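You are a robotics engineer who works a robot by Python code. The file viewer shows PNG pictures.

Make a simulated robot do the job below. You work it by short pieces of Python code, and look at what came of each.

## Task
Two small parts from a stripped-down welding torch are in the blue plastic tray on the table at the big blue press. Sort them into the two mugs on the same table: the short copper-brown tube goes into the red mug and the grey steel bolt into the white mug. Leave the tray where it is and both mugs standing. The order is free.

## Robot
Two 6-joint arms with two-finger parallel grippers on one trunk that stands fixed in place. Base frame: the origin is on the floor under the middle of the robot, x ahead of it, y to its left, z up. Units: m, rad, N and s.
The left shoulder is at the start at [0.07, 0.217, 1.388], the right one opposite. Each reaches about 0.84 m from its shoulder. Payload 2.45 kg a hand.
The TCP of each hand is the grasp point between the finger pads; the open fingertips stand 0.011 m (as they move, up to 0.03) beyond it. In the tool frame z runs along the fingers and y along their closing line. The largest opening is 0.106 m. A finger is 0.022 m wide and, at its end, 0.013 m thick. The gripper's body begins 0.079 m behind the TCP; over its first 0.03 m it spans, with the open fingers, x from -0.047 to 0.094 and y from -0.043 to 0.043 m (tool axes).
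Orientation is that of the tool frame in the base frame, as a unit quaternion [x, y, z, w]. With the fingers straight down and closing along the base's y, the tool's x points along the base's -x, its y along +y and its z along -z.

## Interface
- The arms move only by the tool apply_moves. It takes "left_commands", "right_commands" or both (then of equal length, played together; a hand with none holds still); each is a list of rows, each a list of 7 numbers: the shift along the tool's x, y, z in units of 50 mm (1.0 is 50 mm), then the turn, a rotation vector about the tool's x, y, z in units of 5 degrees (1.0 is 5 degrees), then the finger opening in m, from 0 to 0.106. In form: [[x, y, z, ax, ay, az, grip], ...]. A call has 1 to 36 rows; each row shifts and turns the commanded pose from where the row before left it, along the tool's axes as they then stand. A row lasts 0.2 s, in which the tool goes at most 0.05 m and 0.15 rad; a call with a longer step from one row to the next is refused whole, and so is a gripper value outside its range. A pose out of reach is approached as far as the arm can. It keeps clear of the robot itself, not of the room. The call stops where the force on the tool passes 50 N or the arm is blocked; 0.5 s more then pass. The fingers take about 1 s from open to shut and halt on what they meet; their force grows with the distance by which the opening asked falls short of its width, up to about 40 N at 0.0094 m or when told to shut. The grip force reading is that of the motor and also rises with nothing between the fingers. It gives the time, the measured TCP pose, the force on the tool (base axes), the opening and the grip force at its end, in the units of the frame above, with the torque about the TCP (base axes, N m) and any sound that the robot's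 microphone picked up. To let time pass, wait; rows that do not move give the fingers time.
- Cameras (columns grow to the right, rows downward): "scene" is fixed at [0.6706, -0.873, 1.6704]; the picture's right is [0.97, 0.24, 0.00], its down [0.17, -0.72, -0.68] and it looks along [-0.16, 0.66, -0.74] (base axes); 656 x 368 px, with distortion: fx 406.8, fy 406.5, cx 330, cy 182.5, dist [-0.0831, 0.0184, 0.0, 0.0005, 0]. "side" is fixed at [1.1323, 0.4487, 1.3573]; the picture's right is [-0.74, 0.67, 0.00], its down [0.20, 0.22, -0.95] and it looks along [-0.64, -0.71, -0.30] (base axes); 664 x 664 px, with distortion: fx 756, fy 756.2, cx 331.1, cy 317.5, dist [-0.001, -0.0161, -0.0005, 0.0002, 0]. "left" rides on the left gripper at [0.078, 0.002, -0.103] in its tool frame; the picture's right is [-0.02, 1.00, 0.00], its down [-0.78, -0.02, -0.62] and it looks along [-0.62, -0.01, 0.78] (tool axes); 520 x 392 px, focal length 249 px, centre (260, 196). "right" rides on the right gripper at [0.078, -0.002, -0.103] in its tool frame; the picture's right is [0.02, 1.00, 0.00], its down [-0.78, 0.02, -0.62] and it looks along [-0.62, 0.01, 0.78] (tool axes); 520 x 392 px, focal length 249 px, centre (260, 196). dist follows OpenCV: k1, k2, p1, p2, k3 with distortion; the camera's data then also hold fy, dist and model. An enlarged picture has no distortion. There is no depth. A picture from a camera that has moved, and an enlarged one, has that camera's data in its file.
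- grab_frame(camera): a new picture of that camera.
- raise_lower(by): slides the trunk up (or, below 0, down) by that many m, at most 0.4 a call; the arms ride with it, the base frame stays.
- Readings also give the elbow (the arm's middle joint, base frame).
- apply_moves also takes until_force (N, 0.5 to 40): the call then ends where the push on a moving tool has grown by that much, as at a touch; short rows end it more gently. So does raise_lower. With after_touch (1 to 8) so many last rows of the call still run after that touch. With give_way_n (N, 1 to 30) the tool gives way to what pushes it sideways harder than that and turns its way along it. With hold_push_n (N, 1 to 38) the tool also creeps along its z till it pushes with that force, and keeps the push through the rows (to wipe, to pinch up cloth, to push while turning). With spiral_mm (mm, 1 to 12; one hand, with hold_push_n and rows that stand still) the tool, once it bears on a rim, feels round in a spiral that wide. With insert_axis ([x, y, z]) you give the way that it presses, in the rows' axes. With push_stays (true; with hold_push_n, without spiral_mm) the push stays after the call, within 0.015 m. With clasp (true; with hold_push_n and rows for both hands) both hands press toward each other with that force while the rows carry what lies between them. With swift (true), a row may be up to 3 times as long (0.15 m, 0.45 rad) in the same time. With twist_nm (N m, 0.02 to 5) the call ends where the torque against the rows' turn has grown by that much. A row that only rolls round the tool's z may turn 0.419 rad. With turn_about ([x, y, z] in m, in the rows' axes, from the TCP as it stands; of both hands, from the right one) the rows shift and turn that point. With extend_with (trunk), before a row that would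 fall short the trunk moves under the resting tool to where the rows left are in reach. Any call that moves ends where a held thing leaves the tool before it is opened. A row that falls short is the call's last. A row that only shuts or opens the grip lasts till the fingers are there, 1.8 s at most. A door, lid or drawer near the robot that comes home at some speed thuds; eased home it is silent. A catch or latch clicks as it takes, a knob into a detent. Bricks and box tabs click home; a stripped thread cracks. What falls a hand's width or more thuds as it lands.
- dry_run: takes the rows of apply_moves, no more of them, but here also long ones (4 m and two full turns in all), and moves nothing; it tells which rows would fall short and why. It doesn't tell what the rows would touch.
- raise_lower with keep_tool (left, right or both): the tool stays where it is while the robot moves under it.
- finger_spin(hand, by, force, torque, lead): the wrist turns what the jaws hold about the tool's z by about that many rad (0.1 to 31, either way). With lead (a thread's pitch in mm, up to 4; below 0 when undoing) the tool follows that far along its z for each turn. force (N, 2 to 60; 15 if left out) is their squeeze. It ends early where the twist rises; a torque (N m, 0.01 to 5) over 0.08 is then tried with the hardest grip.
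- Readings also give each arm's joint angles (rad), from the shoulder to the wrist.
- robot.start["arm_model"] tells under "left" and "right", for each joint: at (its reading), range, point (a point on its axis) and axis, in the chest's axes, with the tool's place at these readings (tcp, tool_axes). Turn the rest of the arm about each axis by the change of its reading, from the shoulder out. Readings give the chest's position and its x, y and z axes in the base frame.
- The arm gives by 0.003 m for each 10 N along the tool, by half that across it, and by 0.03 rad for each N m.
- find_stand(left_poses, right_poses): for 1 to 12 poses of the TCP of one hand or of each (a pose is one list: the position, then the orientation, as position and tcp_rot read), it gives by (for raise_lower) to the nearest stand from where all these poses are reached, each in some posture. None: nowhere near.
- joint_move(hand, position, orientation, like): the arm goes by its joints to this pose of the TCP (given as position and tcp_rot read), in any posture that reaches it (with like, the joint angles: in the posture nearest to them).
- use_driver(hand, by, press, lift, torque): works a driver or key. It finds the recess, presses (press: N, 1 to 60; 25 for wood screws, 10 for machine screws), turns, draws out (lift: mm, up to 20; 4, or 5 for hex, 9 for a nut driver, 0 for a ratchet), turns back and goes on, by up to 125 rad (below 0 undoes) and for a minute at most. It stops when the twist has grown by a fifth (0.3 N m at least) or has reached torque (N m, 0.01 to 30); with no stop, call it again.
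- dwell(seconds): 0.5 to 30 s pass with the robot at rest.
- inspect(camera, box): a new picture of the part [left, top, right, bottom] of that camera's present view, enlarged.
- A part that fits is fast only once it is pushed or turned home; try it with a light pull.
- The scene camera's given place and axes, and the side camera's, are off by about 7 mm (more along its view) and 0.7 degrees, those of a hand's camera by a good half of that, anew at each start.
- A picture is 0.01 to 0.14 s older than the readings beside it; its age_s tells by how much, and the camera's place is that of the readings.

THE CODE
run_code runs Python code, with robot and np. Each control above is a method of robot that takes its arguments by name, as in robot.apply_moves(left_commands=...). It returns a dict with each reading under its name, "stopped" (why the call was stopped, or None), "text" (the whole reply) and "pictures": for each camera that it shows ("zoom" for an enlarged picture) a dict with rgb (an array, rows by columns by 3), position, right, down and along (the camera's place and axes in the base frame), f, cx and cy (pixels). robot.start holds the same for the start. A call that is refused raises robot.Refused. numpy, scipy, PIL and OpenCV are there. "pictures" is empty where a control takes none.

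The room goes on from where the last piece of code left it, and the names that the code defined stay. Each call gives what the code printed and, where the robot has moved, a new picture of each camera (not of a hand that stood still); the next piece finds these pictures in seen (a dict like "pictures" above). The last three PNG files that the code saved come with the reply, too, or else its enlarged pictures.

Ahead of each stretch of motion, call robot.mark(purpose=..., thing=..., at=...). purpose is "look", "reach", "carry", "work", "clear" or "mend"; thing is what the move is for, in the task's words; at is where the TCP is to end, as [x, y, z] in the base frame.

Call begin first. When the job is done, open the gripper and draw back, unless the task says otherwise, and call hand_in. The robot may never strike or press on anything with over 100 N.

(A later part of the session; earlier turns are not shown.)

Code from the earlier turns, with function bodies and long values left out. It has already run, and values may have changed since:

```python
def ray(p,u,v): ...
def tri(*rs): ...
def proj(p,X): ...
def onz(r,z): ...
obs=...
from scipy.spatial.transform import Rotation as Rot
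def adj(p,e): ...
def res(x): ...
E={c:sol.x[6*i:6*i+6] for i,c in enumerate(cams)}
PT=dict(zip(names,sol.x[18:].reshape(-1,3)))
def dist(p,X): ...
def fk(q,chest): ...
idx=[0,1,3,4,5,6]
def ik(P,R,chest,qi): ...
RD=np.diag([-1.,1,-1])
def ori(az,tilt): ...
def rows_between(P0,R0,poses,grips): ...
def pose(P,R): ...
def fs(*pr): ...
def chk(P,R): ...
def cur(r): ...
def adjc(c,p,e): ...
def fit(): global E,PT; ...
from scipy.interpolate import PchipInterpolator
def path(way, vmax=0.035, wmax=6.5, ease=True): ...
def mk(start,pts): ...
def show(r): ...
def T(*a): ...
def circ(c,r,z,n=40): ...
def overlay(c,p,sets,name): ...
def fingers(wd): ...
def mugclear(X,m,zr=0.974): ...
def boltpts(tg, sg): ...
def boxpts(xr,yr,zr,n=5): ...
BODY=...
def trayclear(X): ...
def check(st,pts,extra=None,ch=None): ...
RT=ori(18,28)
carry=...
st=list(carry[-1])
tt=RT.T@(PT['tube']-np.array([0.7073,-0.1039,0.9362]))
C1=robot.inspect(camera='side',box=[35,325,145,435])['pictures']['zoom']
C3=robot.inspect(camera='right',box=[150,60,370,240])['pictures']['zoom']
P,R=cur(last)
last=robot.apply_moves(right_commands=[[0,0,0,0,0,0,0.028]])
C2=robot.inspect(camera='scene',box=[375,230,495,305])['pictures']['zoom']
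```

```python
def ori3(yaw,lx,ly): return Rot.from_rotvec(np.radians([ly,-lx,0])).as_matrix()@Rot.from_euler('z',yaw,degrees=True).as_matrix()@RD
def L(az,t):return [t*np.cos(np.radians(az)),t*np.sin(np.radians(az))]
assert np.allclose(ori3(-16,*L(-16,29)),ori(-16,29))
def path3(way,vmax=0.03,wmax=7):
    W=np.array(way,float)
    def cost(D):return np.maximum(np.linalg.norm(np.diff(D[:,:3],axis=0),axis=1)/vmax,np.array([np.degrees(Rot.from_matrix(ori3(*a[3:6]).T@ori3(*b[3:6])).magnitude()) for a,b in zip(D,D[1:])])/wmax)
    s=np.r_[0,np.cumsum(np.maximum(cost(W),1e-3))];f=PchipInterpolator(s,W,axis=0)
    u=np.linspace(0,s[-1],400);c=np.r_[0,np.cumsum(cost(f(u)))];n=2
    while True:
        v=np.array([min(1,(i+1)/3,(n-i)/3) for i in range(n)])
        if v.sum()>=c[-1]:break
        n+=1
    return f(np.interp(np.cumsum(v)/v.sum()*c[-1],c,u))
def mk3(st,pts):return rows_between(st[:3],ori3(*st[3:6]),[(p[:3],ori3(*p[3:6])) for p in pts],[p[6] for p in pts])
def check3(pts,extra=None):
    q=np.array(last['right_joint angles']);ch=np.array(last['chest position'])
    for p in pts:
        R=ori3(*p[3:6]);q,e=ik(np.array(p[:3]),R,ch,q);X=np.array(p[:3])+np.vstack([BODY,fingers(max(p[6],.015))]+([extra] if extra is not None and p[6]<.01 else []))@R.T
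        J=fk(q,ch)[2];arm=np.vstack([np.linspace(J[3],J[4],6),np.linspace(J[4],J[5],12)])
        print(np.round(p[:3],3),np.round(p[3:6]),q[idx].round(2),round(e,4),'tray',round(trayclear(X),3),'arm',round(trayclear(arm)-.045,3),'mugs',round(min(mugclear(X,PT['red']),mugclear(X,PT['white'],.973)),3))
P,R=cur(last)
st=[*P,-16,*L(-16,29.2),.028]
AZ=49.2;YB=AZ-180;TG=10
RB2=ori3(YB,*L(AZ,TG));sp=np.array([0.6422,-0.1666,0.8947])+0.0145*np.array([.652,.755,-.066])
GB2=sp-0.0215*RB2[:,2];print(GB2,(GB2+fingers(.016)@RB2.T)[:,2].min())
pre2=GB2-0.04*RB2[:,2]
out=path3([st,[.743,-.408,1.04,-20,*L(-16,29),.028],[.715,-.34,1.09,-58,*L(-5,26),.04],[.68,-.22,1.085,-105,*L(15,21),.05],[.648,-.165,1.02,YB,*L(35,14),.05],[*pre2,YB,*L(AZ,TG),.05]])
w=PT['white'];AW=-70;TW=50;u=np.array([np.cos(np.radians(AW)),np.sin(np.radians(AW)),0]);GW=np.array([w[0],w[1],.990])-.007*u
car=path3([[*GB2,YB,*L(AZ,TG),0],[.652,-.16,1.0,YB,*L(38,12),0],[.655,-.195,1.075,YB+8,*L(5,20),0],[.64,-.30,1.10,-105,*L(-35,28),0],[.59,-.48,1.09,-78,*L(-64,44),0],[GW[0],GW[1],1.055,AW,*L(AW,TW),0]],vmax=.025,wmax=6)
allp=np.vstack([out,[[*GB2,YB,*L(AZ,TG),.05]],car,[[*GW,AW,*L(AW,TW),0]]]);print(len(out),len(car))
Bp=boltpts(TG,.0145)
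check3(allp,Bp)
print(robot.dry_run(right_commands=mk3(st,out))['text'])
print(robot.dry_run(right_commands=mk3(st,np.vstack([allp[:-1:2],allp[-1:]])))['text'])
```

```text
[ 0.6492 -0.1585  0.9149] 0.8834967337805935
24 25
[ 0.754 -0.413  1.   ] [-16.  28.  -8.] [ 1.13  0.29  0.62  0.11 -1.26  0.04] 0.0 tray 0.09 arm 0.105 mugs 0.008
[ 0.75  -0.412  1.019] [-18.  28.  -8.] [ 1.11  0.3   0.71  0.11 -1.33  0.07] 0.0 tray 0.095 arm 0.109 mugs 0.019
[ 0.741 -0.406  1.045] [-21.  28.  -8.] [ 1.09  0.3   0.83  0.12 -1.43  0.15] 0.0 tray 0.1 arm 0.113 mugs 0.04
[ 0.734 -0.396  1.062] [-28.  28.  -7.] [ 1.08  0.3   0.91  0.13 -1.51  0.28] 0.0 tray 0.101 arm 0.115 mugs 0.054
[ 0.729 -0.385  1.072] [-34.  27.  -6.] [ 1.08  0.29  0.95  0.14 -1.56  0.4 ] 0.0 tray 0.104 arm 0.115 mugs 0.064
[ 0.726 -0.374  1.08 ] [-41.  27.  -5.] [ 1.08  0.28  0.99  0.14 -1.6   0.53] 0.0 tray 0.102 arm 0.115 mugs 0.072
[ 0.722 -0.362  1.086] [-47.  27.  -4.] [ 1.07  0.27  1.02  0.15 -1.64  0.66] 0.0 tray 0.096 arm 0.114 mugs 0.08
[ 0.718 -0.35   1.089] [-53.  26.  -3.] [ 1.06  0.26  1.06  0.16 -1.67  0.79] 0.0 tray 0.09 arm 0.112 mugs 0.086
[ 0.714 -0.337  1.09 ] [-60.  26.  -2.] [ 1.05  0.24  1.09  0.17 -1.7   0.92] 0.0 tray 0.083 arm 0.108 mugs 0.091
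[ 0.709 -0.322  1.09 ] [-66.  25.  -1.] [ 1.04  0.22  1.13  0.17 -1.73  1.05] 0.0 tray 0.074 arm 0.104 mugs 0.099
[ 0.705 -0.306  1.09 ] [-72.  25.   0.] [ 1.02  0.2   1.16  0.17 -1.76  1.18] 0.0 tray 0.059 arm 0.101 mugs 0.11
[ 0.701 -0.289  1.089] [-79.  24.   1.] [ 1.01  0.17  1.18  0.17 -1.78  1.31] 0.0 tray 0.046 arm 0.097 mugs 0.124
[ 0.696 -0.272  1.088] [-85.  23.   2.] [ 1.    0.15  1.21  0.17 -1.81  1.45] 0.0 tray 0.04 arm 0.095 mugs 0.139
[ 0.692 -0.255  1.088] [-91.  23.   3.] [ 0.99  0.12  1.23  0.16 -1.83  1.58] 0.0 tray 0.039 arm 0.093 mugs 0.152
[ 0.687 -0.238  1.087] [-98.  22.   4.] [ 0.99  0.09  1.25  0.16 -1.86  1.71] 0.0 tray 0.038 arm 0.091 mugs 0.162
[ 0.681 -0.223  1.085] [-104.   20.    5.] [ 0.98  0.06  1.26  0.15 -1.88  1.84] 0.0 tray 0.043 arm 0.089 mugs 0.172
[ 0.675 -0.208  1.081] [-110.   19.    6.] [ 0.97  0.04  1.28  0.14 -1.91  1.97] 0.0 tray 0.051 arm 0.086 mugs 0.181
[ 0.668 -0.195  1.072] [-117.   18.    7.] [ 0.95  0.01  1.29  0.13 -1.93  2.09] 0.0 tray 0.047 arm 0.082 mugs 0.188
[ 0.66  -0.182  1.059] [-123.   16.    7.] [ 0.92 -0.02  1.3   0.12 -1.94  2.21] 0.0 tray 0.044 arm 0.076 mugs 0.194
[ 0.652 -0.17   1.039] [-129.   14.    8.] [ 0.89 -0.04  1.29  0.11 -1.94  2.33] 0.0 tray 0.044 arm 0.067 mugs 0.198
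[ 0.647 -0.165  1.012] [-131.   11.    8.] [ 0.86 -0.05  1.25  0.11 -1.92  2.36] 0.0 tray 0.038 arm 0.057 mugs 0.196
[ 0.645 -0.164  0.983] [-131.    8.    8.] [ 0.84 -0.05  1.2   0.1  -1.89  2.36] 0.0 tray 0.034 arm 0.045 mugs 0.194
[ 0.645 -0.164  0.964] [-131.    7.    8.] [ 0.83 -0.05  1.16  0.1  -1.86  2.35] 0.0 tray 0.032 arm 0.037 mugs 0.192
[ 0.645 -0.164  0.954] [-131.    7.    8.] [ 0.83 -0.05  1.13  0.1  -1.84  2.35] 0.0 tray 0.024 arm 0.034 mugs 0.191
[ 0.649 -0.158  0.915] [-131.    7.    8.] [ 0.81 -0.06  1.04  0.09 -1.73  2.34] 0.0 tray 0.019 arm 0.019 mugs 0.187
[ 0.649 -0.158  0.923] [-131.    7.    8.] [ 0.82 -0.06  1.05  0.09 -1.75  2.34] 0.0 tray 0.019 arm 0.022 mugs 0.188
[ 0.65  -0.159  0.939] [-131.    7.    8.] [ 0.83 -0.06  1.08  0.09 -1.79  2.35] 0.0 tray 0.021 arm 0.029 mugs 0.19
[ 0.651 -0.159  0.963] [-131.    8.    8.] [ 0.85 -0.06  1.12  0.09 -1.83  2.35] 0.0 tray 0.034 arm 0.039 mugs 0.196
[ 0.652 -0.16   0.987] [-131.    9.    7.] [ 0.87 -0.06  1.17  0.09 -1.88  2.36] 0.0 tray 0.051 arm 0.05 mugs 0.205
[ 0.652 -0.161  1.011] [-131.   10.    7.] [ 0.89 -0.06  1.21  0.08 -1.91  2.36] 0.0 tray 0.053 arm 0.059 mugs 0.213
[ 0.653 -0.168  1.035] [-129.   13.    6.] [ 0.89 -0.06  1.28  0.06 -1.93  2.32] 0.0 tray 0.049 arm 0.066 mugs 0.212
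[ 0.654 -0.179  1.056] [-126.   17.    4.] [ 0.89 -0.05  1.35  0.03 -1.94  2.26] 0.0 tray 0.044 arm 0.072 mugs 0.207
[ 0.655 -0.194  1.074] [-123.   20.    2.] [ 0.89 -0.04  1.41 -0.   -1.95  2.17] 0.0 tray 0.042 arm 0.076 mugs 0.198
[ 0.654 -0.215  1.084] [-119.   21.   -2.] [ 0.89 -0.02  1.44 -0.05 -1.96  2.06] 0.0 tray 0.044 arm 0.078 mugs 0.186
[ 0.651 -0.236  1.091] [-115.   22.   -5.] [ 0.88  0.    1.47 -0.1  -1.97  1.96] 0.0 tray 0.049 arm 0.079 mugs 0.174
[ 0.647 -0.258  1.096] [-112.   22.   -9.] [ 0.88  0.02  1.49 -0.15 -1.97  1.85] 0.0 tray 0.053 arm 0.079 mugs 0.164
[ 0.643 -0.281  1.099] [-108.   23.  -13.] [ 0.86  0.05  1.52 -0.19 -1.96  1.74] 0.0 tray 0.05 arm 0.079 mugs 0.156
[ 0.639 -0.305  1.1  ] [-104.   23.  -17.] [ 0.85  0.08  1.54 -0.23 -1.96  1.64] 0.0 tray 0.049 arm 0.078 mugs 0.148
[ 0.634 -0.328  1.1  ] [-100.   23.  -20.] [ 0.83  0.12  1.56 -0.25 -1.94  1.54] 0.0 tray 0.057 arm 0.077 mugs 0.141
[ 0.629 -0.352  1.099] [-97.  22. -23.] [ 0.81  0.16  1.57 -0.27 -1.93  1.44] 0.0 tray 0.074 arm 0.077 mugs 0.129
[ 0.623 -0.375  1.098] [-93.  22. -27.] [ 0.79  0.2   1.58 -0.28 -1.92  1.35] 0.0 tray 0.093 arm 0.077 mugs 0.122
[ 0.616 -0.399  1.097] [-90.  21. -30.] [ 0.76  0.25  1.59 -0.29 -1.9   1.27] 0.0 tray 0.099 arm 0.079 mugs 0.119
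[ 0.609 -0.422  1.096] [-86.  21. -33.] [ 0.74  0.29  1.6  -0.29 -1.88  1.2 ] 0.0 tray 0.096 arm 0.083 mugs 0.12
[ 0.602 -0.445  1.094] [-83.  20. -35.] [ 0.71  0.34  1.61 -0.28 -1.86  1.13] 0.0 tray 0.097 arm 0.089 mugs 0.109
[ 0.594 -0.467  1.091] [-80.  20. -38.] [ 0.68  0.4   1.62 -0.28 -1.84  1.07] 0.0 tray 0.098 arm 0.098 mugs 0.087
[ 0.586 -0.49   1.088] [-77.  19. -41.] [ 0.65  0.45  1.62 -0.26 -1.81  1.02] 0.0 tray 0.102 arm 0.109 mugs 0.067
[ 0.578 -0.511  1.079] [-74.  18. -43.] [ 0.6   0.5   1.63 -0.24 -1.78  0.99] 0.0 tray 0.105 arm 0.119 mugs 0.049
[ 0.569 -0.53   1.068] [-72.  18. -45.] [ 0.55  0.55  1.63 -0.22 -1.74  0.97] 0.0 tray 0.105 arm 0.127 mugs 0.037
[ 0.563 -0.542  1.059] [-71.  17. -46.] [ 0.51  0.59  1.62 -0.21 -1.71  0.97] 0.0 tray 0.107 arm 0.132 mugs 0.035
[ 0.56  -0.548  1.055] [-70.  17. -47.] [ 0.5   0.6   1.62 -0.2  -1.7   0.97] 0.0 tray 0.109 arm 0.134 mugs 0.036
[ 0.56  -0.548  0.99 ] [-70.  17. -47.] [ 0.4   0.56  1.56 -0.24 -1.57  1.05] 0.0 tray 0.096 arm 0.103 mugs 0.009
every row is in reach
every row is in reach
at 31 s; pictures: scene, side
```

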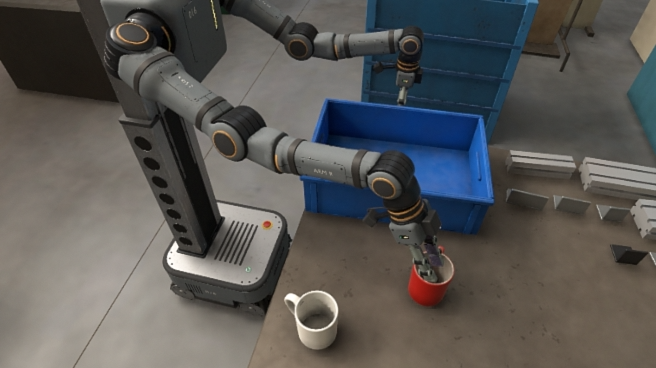

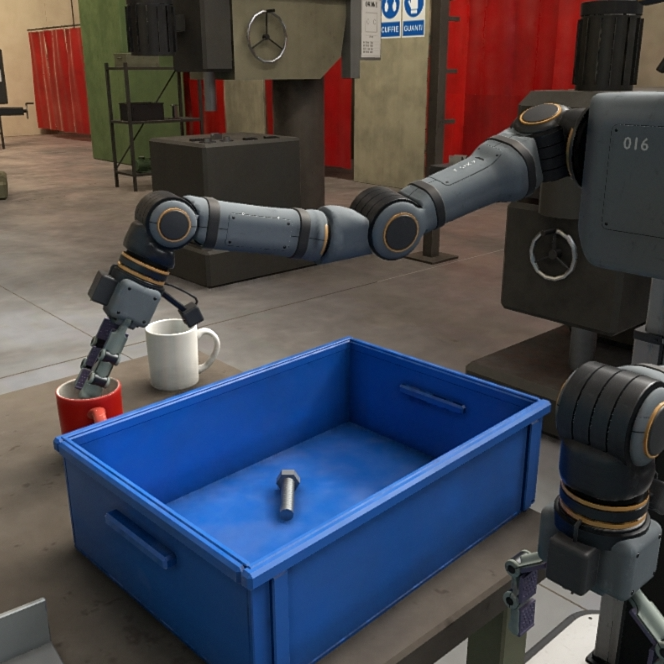

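```python
P,R=cur(last)
robot.mark(purpose='clear',thing='short copper-brown tube in the red mug',at=[float(P[0]),float(P[1]),float(P[2]+0.05)])
last=robot.raise_lower(by=0.05);show(last)
P,R=cur(last)
st=[*P,-16,*L(-16,29.2),.028]
out=path3([st,[.725,-.345,1.09,-55,*L(-5,26),.04],[.68,-.22,1.085,-105,*L(15,20),.05],[.648,-.165,1.02,YB,*L(38,13),.05],[*pre2,YB,*L(AZ,TG),.05]])
assert min(trayclear(p[:3]+np.vstack([BODY,fingers(.05)])@ori3(*p[3:6]).T) for p in out)>.02
rows=rows_between(P,R,[(p[:3],ori3(*p[3:6])) for p in out],[p[6] for p in out])
t=robot.dry_run(right_commands=rows)['text'];print(t);assert 'every row is in reach' in t
robot.mark(purpose='mend',thing='grey steel bolt that fell back into the tray',at=[float(x) for x in GB2])
last=robot.apply_moves(right_commands=rows);show(last);st=list(out[-1]);print(pre2,Rot.from_matrix(RB2).as_quat())
B1=robot.inspect(camera='side',box=[225,410,355,540])['pictures']['zoom']
B2=robot.inspect(camera='scene',box=[290,100,490,220])['pictures']['zoom']
B3=robot.inspect(camera='right',box=[160,40,360,200])['pictures']['zoom']
```

```text
{'stopped': None, 'time_s': 32.0, 'right_position': [0.758, -0.4135, 1.04], 'right_tcp_rot': [0.134, 0.958, -0.036, 0.251], 'right_ft_force': [-0.2, 0.5, -0.4], 'right_wrist_torque': [-0.01, 0.01, 0.02], 'right_width': 0.0285, 'right_finger_force': 0.1, 'right_joint angles': [1.108, 0.298, 0.0, 0.649, 0.115, -1.258, 0.037], 'right_elbow': [0.3372, -0.3029, 1.1991], 'chest position': [0.0054, -0.001, 1.2973]}
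every row is in reach
{'stopped': None, 'time_s': 37.5, 'right_position': [0.6438, -0.165, 0.9564], 'right_tcp_rot': [0.906, 0.414, 0.078, -0.039], 'right_ft_force': [0.0, 0.3, -0.3], 'right_wrist_torque': [-0.02, 0.03, -0.03], 'right_width': 0.0504, 'right_finger_force': 0.0, 'right_joint angles': [0.775, -0.049, 0.0, 1.094, 0.096, -1.751, 2.34], 'right_elbow': [0.2987, -0.2018, 1.1085], 'chest position': [0.0057, 0.0005, 1.2976]}
right joints allow a turn about the tool's z of: [0.524, -5.236]
[ 0.6447 -0.1637  0.9543] [ 0.9058  0.4147  0.0792 -0.0363]
at 38 s; pictures: scene, right, left, side, 156_zoom.png, 157_zoom.png, 158_zoom.png
```

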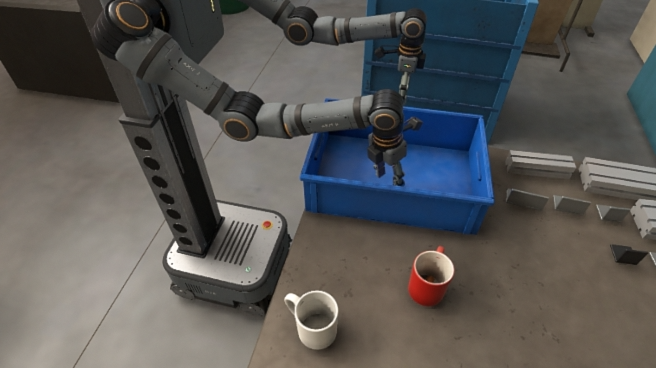

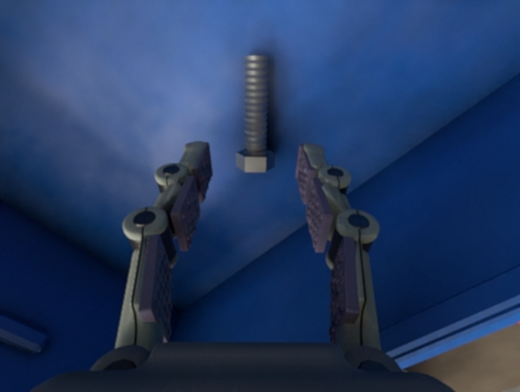

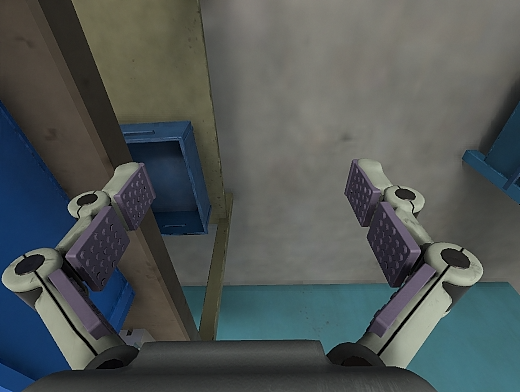

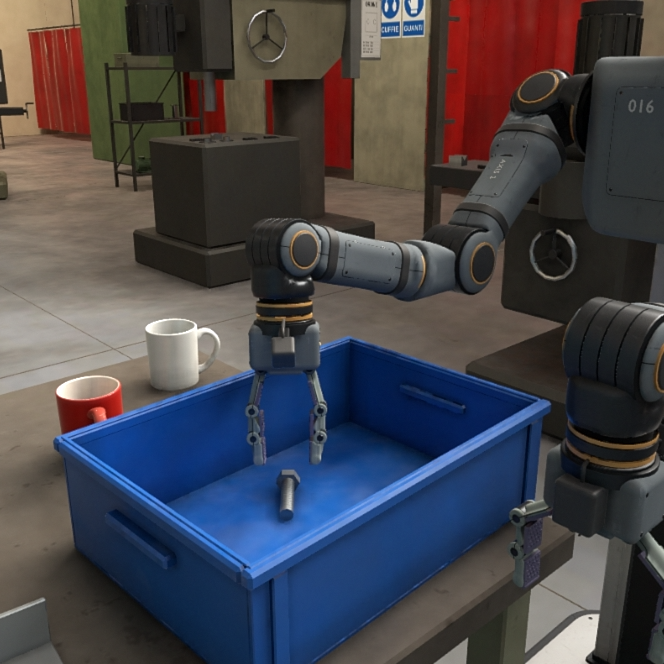

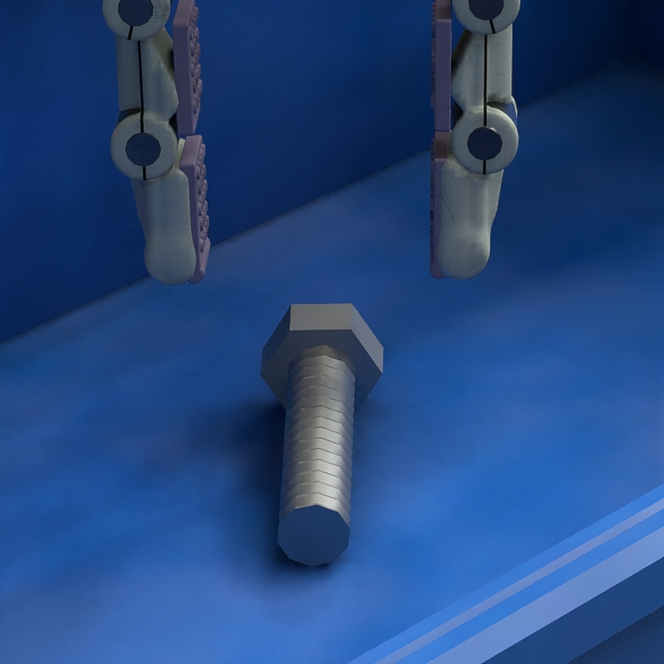

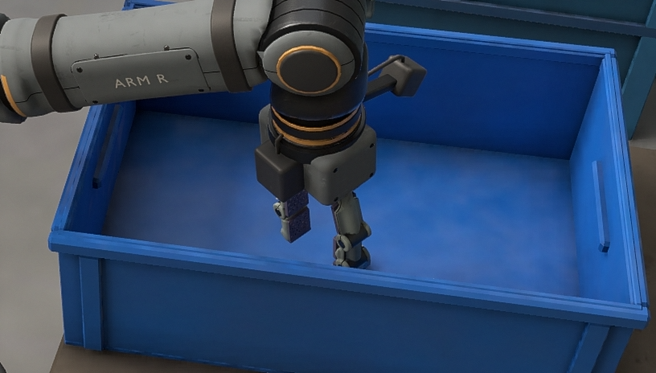

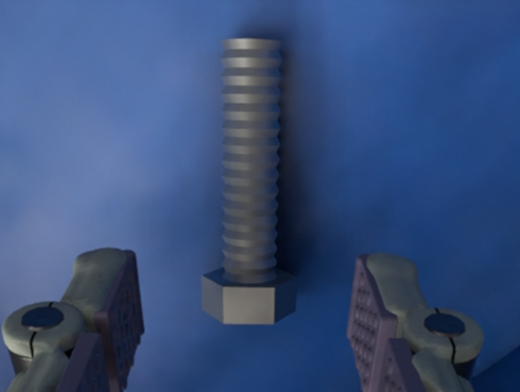

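```python
q=adjc('right',B3,E['right'])
print([proj(q,PT[k]).round(1) for k in('hA','hB','hC','hD')])
he=onz(ray(q,249,287),0.9067);print(he,RB2.T@(he-GB2))
assert -0.0175<(RB2.T@(he-GB2))[0]<-0.009
# keep the pads 2.5 mm clear of the head's upper edge
GB3=GB2+RB2[:,0]*max(0,(RB2.T@(he-GB2))[0]+0.0135);GB3[2]=0.9152;print(GB3)
dn=path3([st,[*GB3,YB,*L(AZ,TG),.042]],vmax=.008)
last=robot.apply_moves(right_commands=mk3(st,dn),until_force=4);show(last);st=list(dn[-1])
B1=robot.inspect(camera='side',box=[235,440,345,550])['pictures']['zoom']
B3=robot.inspect(camera='right',box=[160,60,360,240])['pictures']['zoom']
```

```text
[array([276.4, 335.8]), array([227.2, 335. ]), array([277.2, 300.3]), array([226.5, 300.3])]
[ 0.6446 -0.1624  0.9067] [-0.0073 -0.0009  0.0071]
Traceback (most recent call last):
  File "code28", line 5, in <module>
    assert -0.0175<(RB2.T@(he-GB2))[0]<-0.009
           ^^^^^^^^^^^^^^^^^^^^^^^^^^^^^^^^^^
AssertionError
at 38 s; pictures: none, as the robot has not moved
```

```python
print(B3['position'],last['pictures']['right']['position'] if 'right' in last['pictures'] else None)
for k,(u_,v_) in zip(('hA','hB','hC','hD'),((275,323),(223,323),(275,287),(223,287))): obs[k].append(('right',B3,u_,v_))
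obs['tip'].append(('right',B3,252,43))
fit()
he=(PT['hC']+PT['hD'])/2;print(RB2.T@(he-GB2),RB2.T@(PT['tip']-GB2))
q=adjc('right',B3,E['right']);print(RB2.T@(onz(ray(q,249,287),he[2])-GB2))
```

```text
[ 0.6821 -0.1186  1.0718] None
13.661061227345646
{'scene': array([-0.0033, -0.0002, -0.0005,  0.0092,  0.0042, -0.004 ]), 'side': array([ 0.0032,  0.006 ,  0.0034,  0.0081, -0.0062,  0.0013]), 'right': array([ 0.0022, -0.0018,  0.0027, -0.0052,  0.003 ,  0.0006])}
c_near_right [ 0.451  -0.2632  1.0041]
c_far_right [ 0.8789 -0.2397  1.0057]
c_near_left [0.4338 0.0434 1.0015]
c_far_left [0.8631 0.0641 1.0053]
tube [ 0.7178 -0.0997  0.936 ]
bolt [ 0.5968 -0.0997  0.9521]
tubebot [ 0.7183 -0.0985  0.8821]
white [ 0.5642 -0.5545  0.9701]
red [ 0.7682 -0.4154  0.9719]
head [ 0.5968 -0.0995  0.8906]
hA [ 0.6427 -0.1767  0.9058]
hB [ 0.6315 -0.1674  0.9058]
hC [ 0.6495 -0.1685  0.9051]
hD [ 0.6383 -0.1593  0.9051]
tip [ 0.6831 -0.1184  0.889 ]
[-0.0092 -0.0005  0.0083] [ 0.0472 -0.0006  0.0347]
[-0.0087 -0.0006  0.0084]
at 38 s; pictures: none, as the robot has not moved
```

```python
GB3=GB2+RB2[:,0]*0.0055;GB3[2]=0.9145;print(GB3)
dn=path3([st,[*GB3,YB,*L(AZ,TG),.042]],vmax=.008)
robot.mark(purpose='mend',thing='grey steel bolt that fell back into the tray',at=[float(x) for x in GB3])
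last=robot.apply_moves(right_commands=mk3(st,dn),until_force=4);show(last);st=list(dn[-1])
B1=robot.inspect(camera='side',box=[235,440,345,550])['pictures']['zoom']
B3=robot.inspect(camera='right',box=[160,60,360,240])['pictures']['zoom']
```

```text
[ 0.6528 -0.1544  0.9145]
{'stopped': None, 'time_s': 39.9, 'right_position': [0.6511, -0.1549, 0.9158], 'right_tcp_rot': [0.906, 0.414, 0.079, -0.039], 'right_ft_force': [0.0, 0.3, -0.3], 'right_wrist_torque': [0.04, 0.03, -0.01], 'right_width': 0.0432, 'right_finger_force': 0.1, 'right_joint angles': [0.784, -0.065, 0.0, 0.953, 0.086, -1.616, 2.335], 'right_elbow': [0.3019, -0.1983, 1.1117], 'chest position': [0.0056, 0.0007, 1.2976]}
right joints allow a turn about the tool's z of: [0.524, -5.236]
at 40 s; pictures: scene, right, side, 161_zoom.png, 162_zoom.png
```

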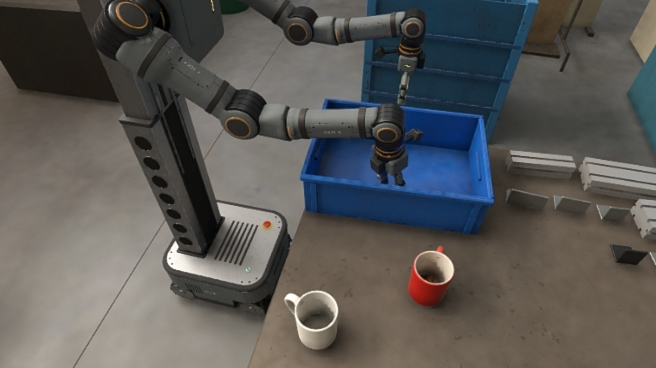

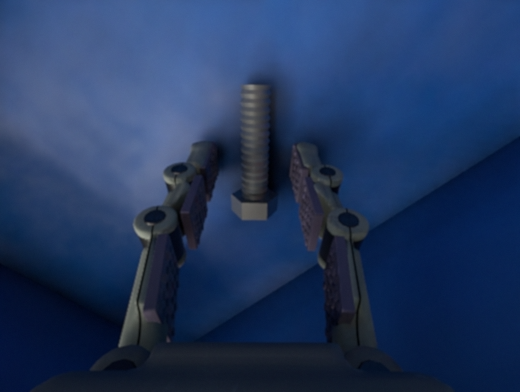

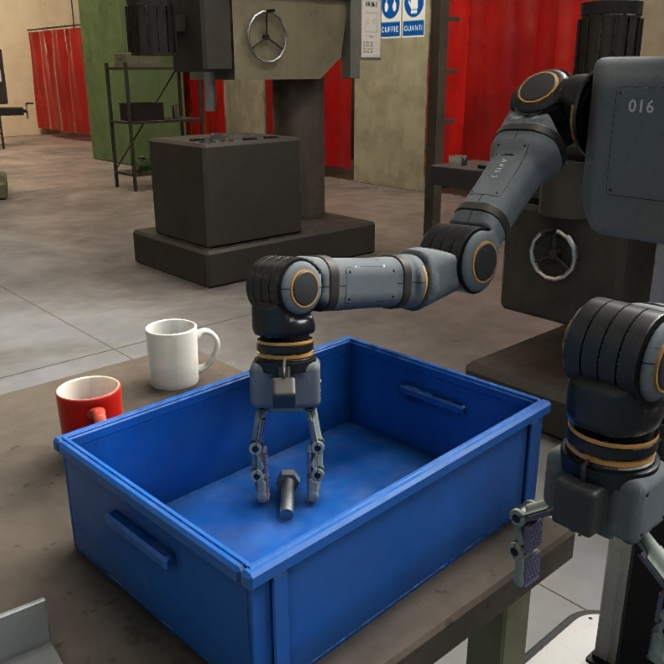

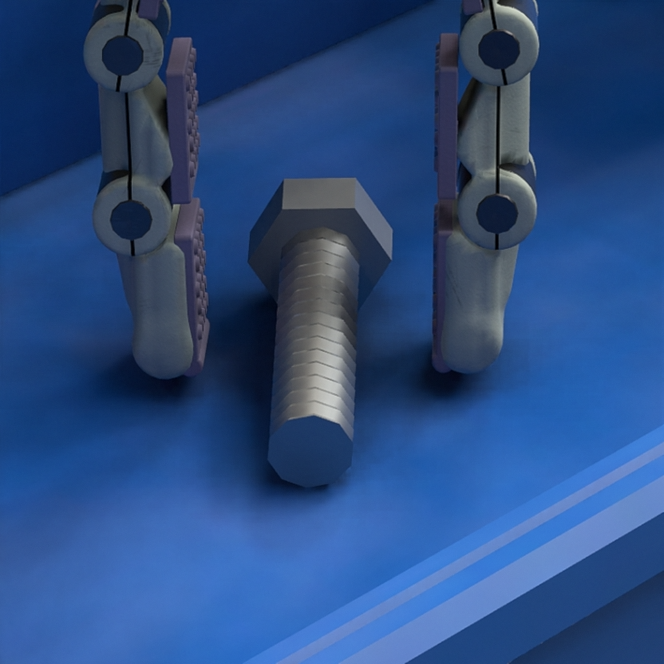

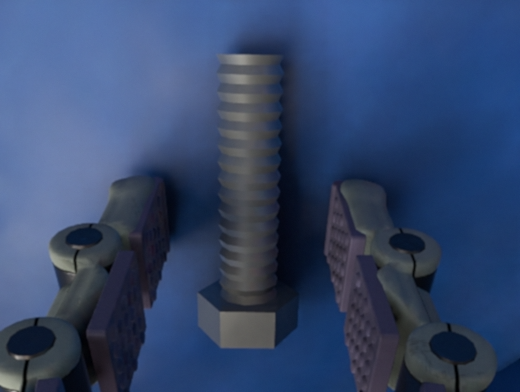

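```python
last=robot.apply_moves(right_commands=[[0,0,0,0,0,0,0.0]]);show(last)
H0=robot.inspect(camera='right',box=[160,60,360,240])['pictures']['zoom']
assert 0.012<last['right_width']<0.018
st[6]=0.
lift=path3([st,[st[0],st[1],st[2]+.03,*st[3:]]],vmax=.012)
robot.mark(purpose='carry',thing='grey steel bolt into the white mug',at=[float(x) for x in GW])
last=robot.apply_moves(right_commands=mk3(st,lift));show(last);st=list(lift[-1])
H1=robot.inspect(camera='right',box=[160,60,360,240])['pictures']['zoom']
B1=robot.inspect(camera='side',box=[235,420,345,530])['pictures']['zoom']
```

```text
{'stopped': None, 'time_s': 40.8, 'right_position': [0.6515, -0.155, 0.9155], 'right_tcp_rot': [0.906, 0.414, 0.079, -0.038], 'right_ft_force': [-0.3, -0.4, 0.5], 'right_mean force': [0.42, 0.12, 0.27], 'right_wrist_torque': [0.03, -0.03, 0.03], 'right_width': 0.0154, 'right_finger_force': 39.5, 'right_joint angles': [0.787, -0.065, 0.0, 0.948, 0.086, -1.614, 2.335], 'right_elbow': [0.3005, -0.1979, 1.1083], 'chest position': [0.0058, 0.0008, 1.2976]}
right joints allow a turn about the tool's z of: [0.524, -5.236]
{'stopped': None, 'time_s': 42.2, 'right_position': [0.6528, -0.1544, 0.9456], 'right_tcp_rot': [0.906, 0.414, 0.078, -0.04], 'right_ft_force': [0.4, 0.4, -0.3], 'right_wrist_torque': [0.02, 0.01, -0.04], 'right_width': 0.0154, 'right_finger_force': 40.0, 'right_joint angles': [0.803, -0.068, 0.0, 1.011, 0.084, -1.695, 2.346], 'right_elbow': [0.3031, -0.1972, 1.1141], 'chest position': [0.0059, 0.0006, 1.2976]}
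right joints allow a turn about the tool's z of: [0.524, -5.236]
at 42 s; pictures: scene, right, side, 165_zoom.png, 167_zoom.png, 168_zoom.png
```

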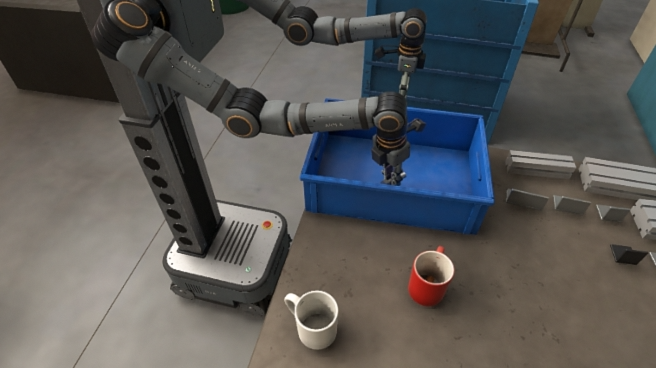

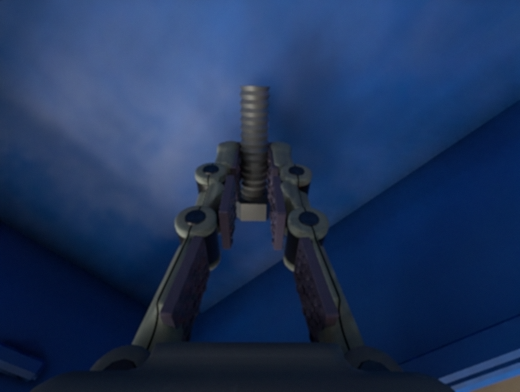

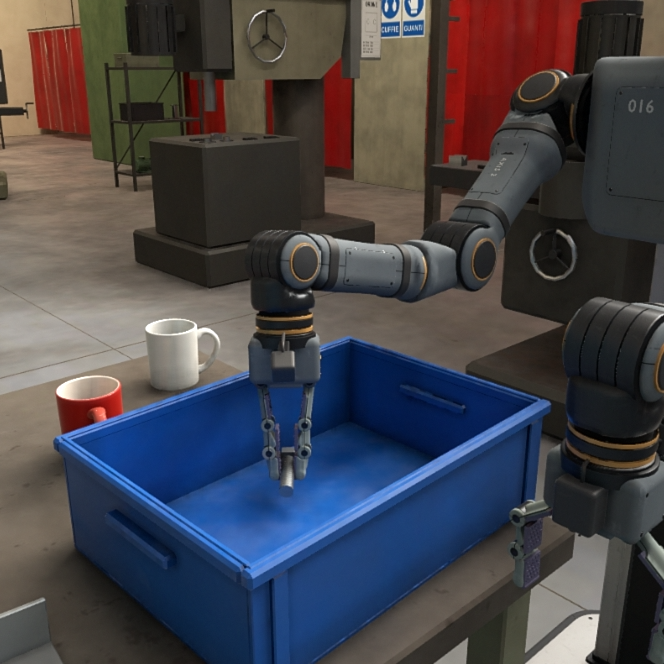

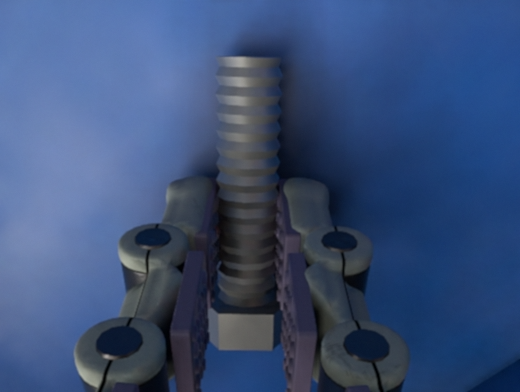

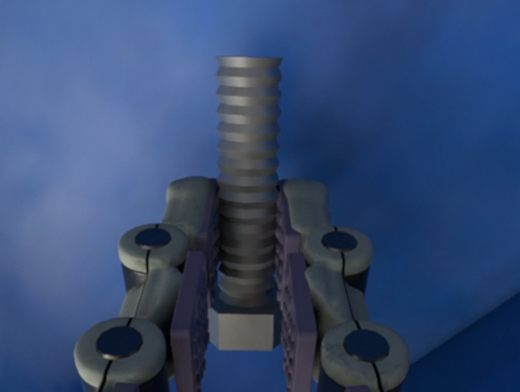

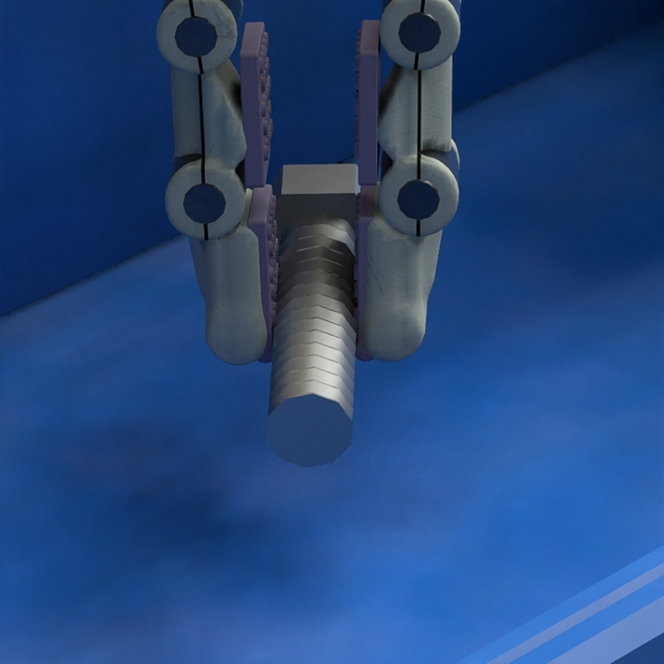

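```python
PT['white']=np.array([0.5632,-0.5548,0.9715]);w=PT['white']
u=np.array([np.cos(np.radians(AW)),np.sin(np.radians(AW)),0]);GW=np.array([w[0],w[1],.990])-.008*u
Bp=boltpts(TG,.017)
car=path3([st,[.654,-.158,1.005,YB,*L(40,12),0],[.655,-.195,1.072,YB+8,*L(10,17),0],[.64,-.30,1.092,-105,*L(-35,27),0],[.59,-.48,1.08,-78,*L(-64,44),0],[GW[0],GW[1],1.052,AW,*L(AW,TW),0]],vmax=.024,wmax=5.5)
cl=[(trayclear(X),min(mugclear(X,PT['red']),mugclear(X,w))) for X in [p[:3]+np.vstack([BODY,fingers(.016),Bp])@ori3(*p[3:6]).T for p in car]]
print(len(car),np.min(cl,axis=0));assert np.min(cl)>.02
t=robot.dry_run(right_commands=mk3(st,np.vstack([car,[[*GW,AW,*L(AW,TW),0]]])))['text'];print(t);assert 'every row is in reach' in t
robot.mark(purpose='carry',thing='grey steel bolt into the white mug',at=[float(x) for x in GW])
last=robot.apply_moves(right_commands=mk3(st,car));show(last);st=list(car[-1]);print(st)
C1=robot.inspect(camera='side',box=[115,255,255,395])['pictures']['zoom']
C2=robot.inspect(camera='scene',box=[240,255,400,355])['pictures']['zoom']
C3=robot.inspect(camera='right',box=[130,0,390,230])['pictures']['zoom']
P,R=cur(last)
for c,p in(('side',C1),('scene',C2),('right',C3)):
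    overlay(c,p,[(circ(w,.0378,.973),(0,255,0)),(P+Bp@R.T,(255,0,0))],f'ov_{c}.png')
```

```text
25 [0.0295 0.033 ]
every row is in reach
{'stopped': None, 'time_s': 48.3, 'right_position': [0.5594, -0.547, 1.0537], 'right_tcp_rot': [0.52, 0.743, -0.244, 0.343], 'right_ft_force': [0.1, 0.6, -0.8], 'right_wrist_torque': [0.02, 0.03, 0.01], 'right_width': 0.0154, 'right_finger_force': 39.8, 'right_joint angles': [0.41, 0.579, 0.0, 1.604, -0.225, -1.625, 1.031], 'right_elbow': [0.1966, -0.3796, 1.0833], 'chest position': [0.0047, -0.0003, 1.299]}
right joints allow a turn about the tool's z of: [1.92, -4.014]
[np.float64(0.5604638388533947), np.float64(-0.5472824590337126), np.float64(1.052), np.float64(-70.0), np.float64(17.10100716628344), np.float64(-46.98463103929542), np.float64(0.0)]
at 48 s; pictures: scene, right, side, ov_side.png, ov_scene.png, ov_right.png
```

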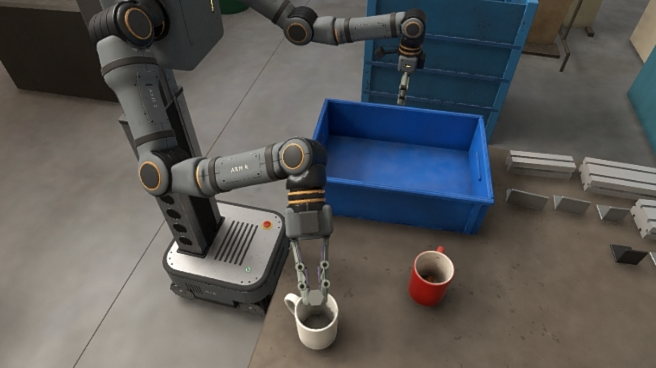

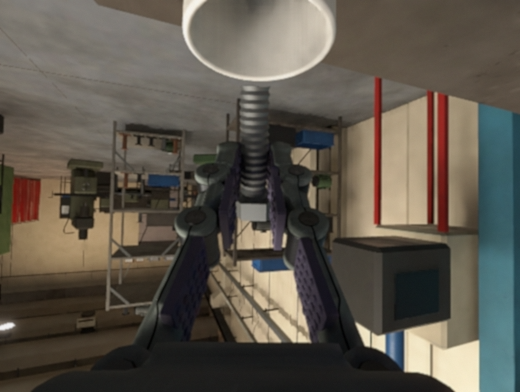

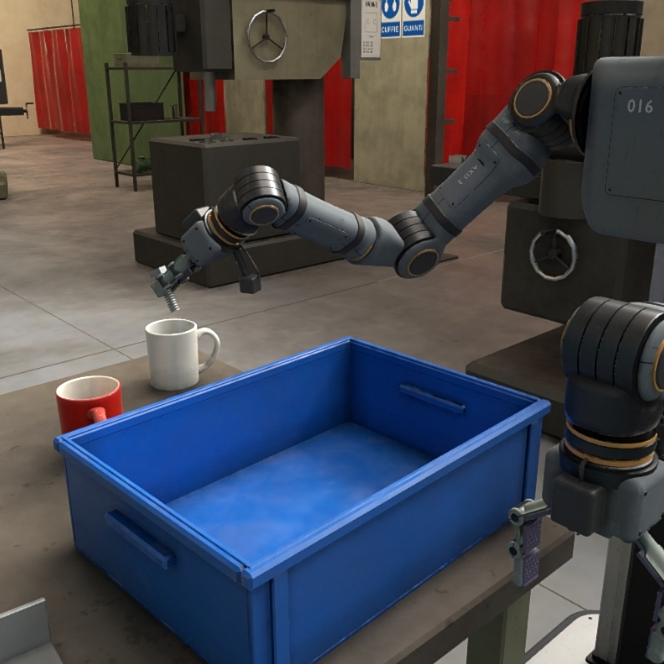

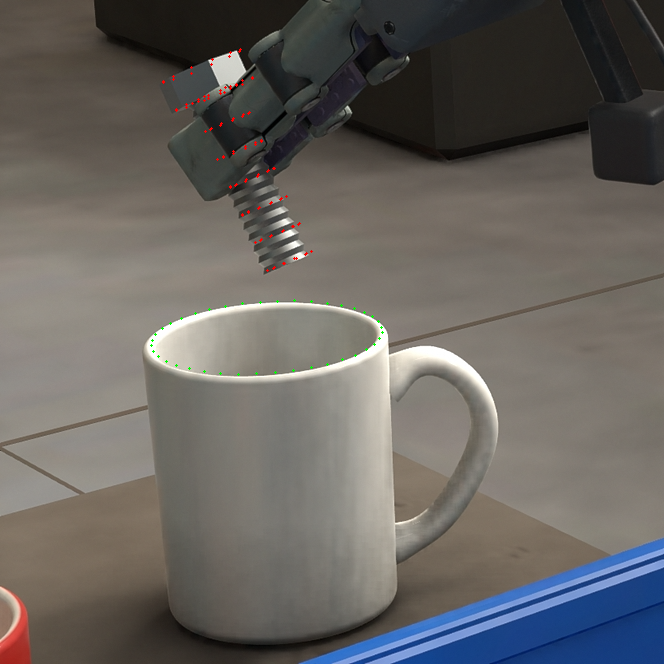

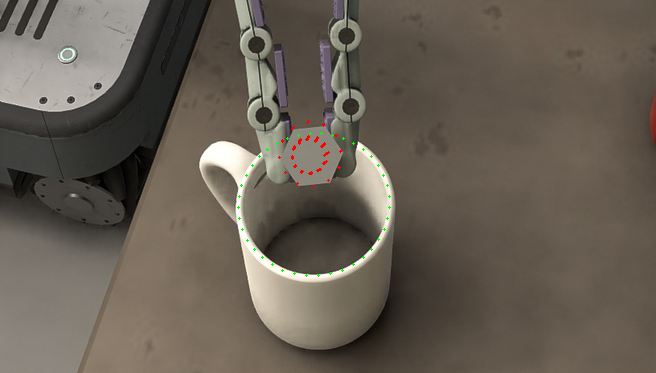

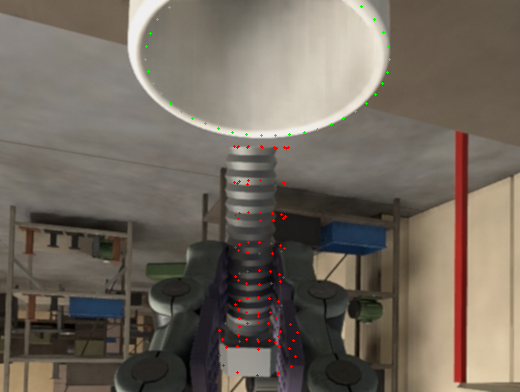

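```python
dn=path3([st,[GW[0],GW[1],0.989,*st[3:]]],vmax=.012)
last=robot.apply_moves(right_commands=mk3(st,dn),until_force=4);show(last);st=list(dn[-1])
C1=robot.inspect(camera='side',box=[115,265,255,405])['pictures']['zoom']
C2=robot.inspect(camera='scene',box=[240,255,400,355])['pictures']['zoom']
C3=robot.inspect(camera='right',box=[150,60,370,240])['pictures']['zoom']
```

```text
{'stopped': None, 'time_s': 51.4, 'right_position': [0.5588, -0.5472, 0.9917], 'right_tcp_rot': [0.52, 0.743, -0.244, 0.343], 'right_ft_force': [0.6, 0.1, -1.2], 'right_wrist_torque': [0.04, 0.0, 0.02], 'right_width': 0.0154, 'right_finger_force': 40.2, 'right_joint angles': [0.34, 0.525, 0.0, 1.517, -0.279, -1.492, 1.105], 'right_elbow': [0.1859, -0.3658, 1.0635], 'chest position': [0.0047, -0.0003, 1.299]}
right joints allow a turn about the tool's z of: [1.92, -4.014]
at 51 s; pictures: scene, right, side, 177_zoom.png, 178_zoom.png, 179_zoom.png
```

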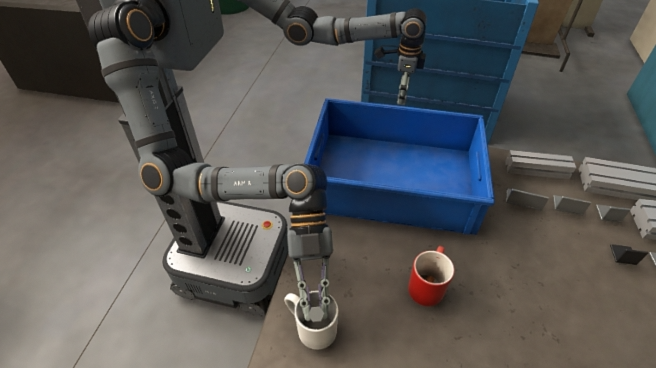

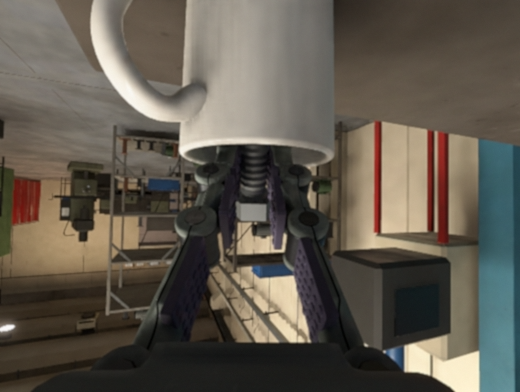

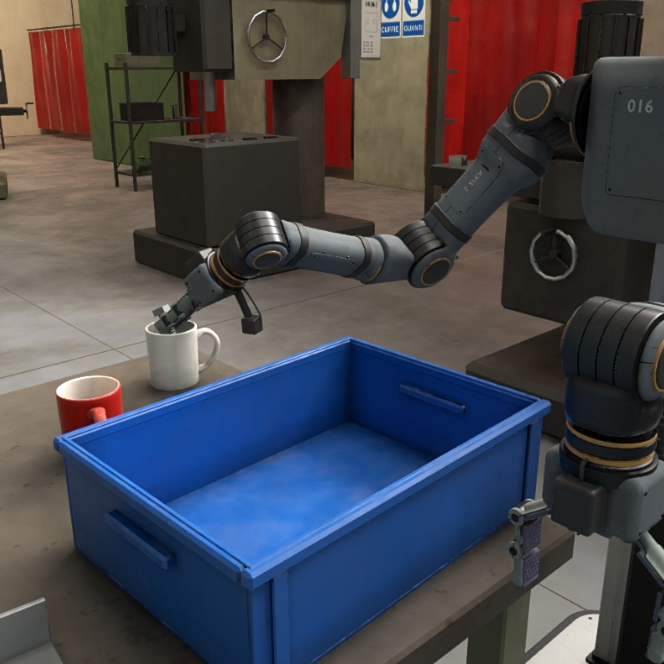

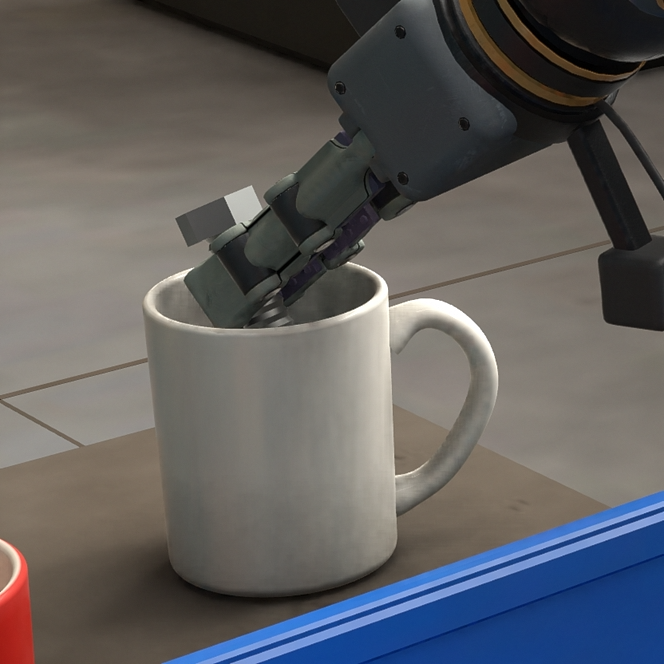

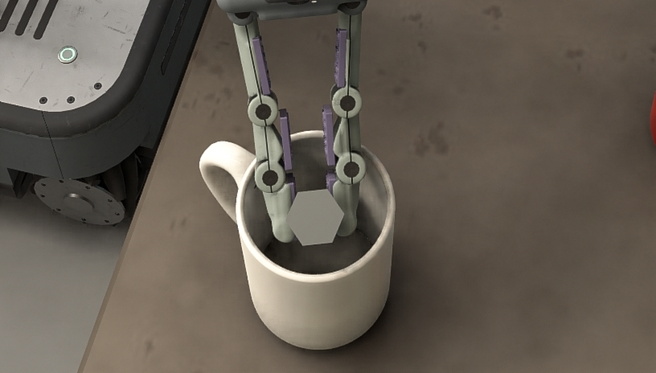

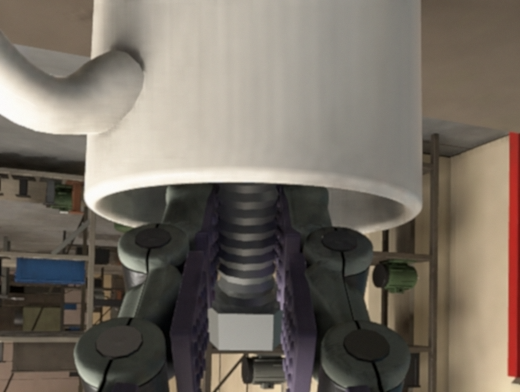

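```python
END=[float(GW[0]-0.035),float(GW[1]+0.075),1.12]
robot.mark(purpose='clear',thing='grey steel bolt in the white mug',at=END)
last=robot.apply_moves(right_commands=[[0,0,0,0,0,0,0.033]]);show(last)
C1=robot.inspect(camera='side',box=[115,265,255,405])['pictures']['zoom']
C2=robot.inspect(camera='scene',box=[240,255,400,355])['pictures']['zoom']
```

```text
{'stopped': None, 'time_s': 52.1, 'right_position': [0.5587, -0.5478, 0.9929], 'right_tcp_rot': [0.521, 0.743, -0.244, 0.342], 'right_ft_force': [-0.1, 0.3, -0.6], 'right_mean force': [0.18, 0.41, -1.04], 'right_wrist_torque': [0.03, 0.0, 0.05], 'right_width': 0.0334, 'right_finger_force': 0.1, 'right_joint angles': [0.342, 0.527, 0.0, 1.515, -0.278, -1.492, 1.103], 'right_elbow': [0.1859, -0.3658, 1.0635], 'chest position': [0.0043, -0.0001, 1.299]}
right joints allow a turn about the tool's z of: [1.92, -4.014]
at 52 s; pictures: scene, right, side, 182_zoom.png, 183_zoom.png
```

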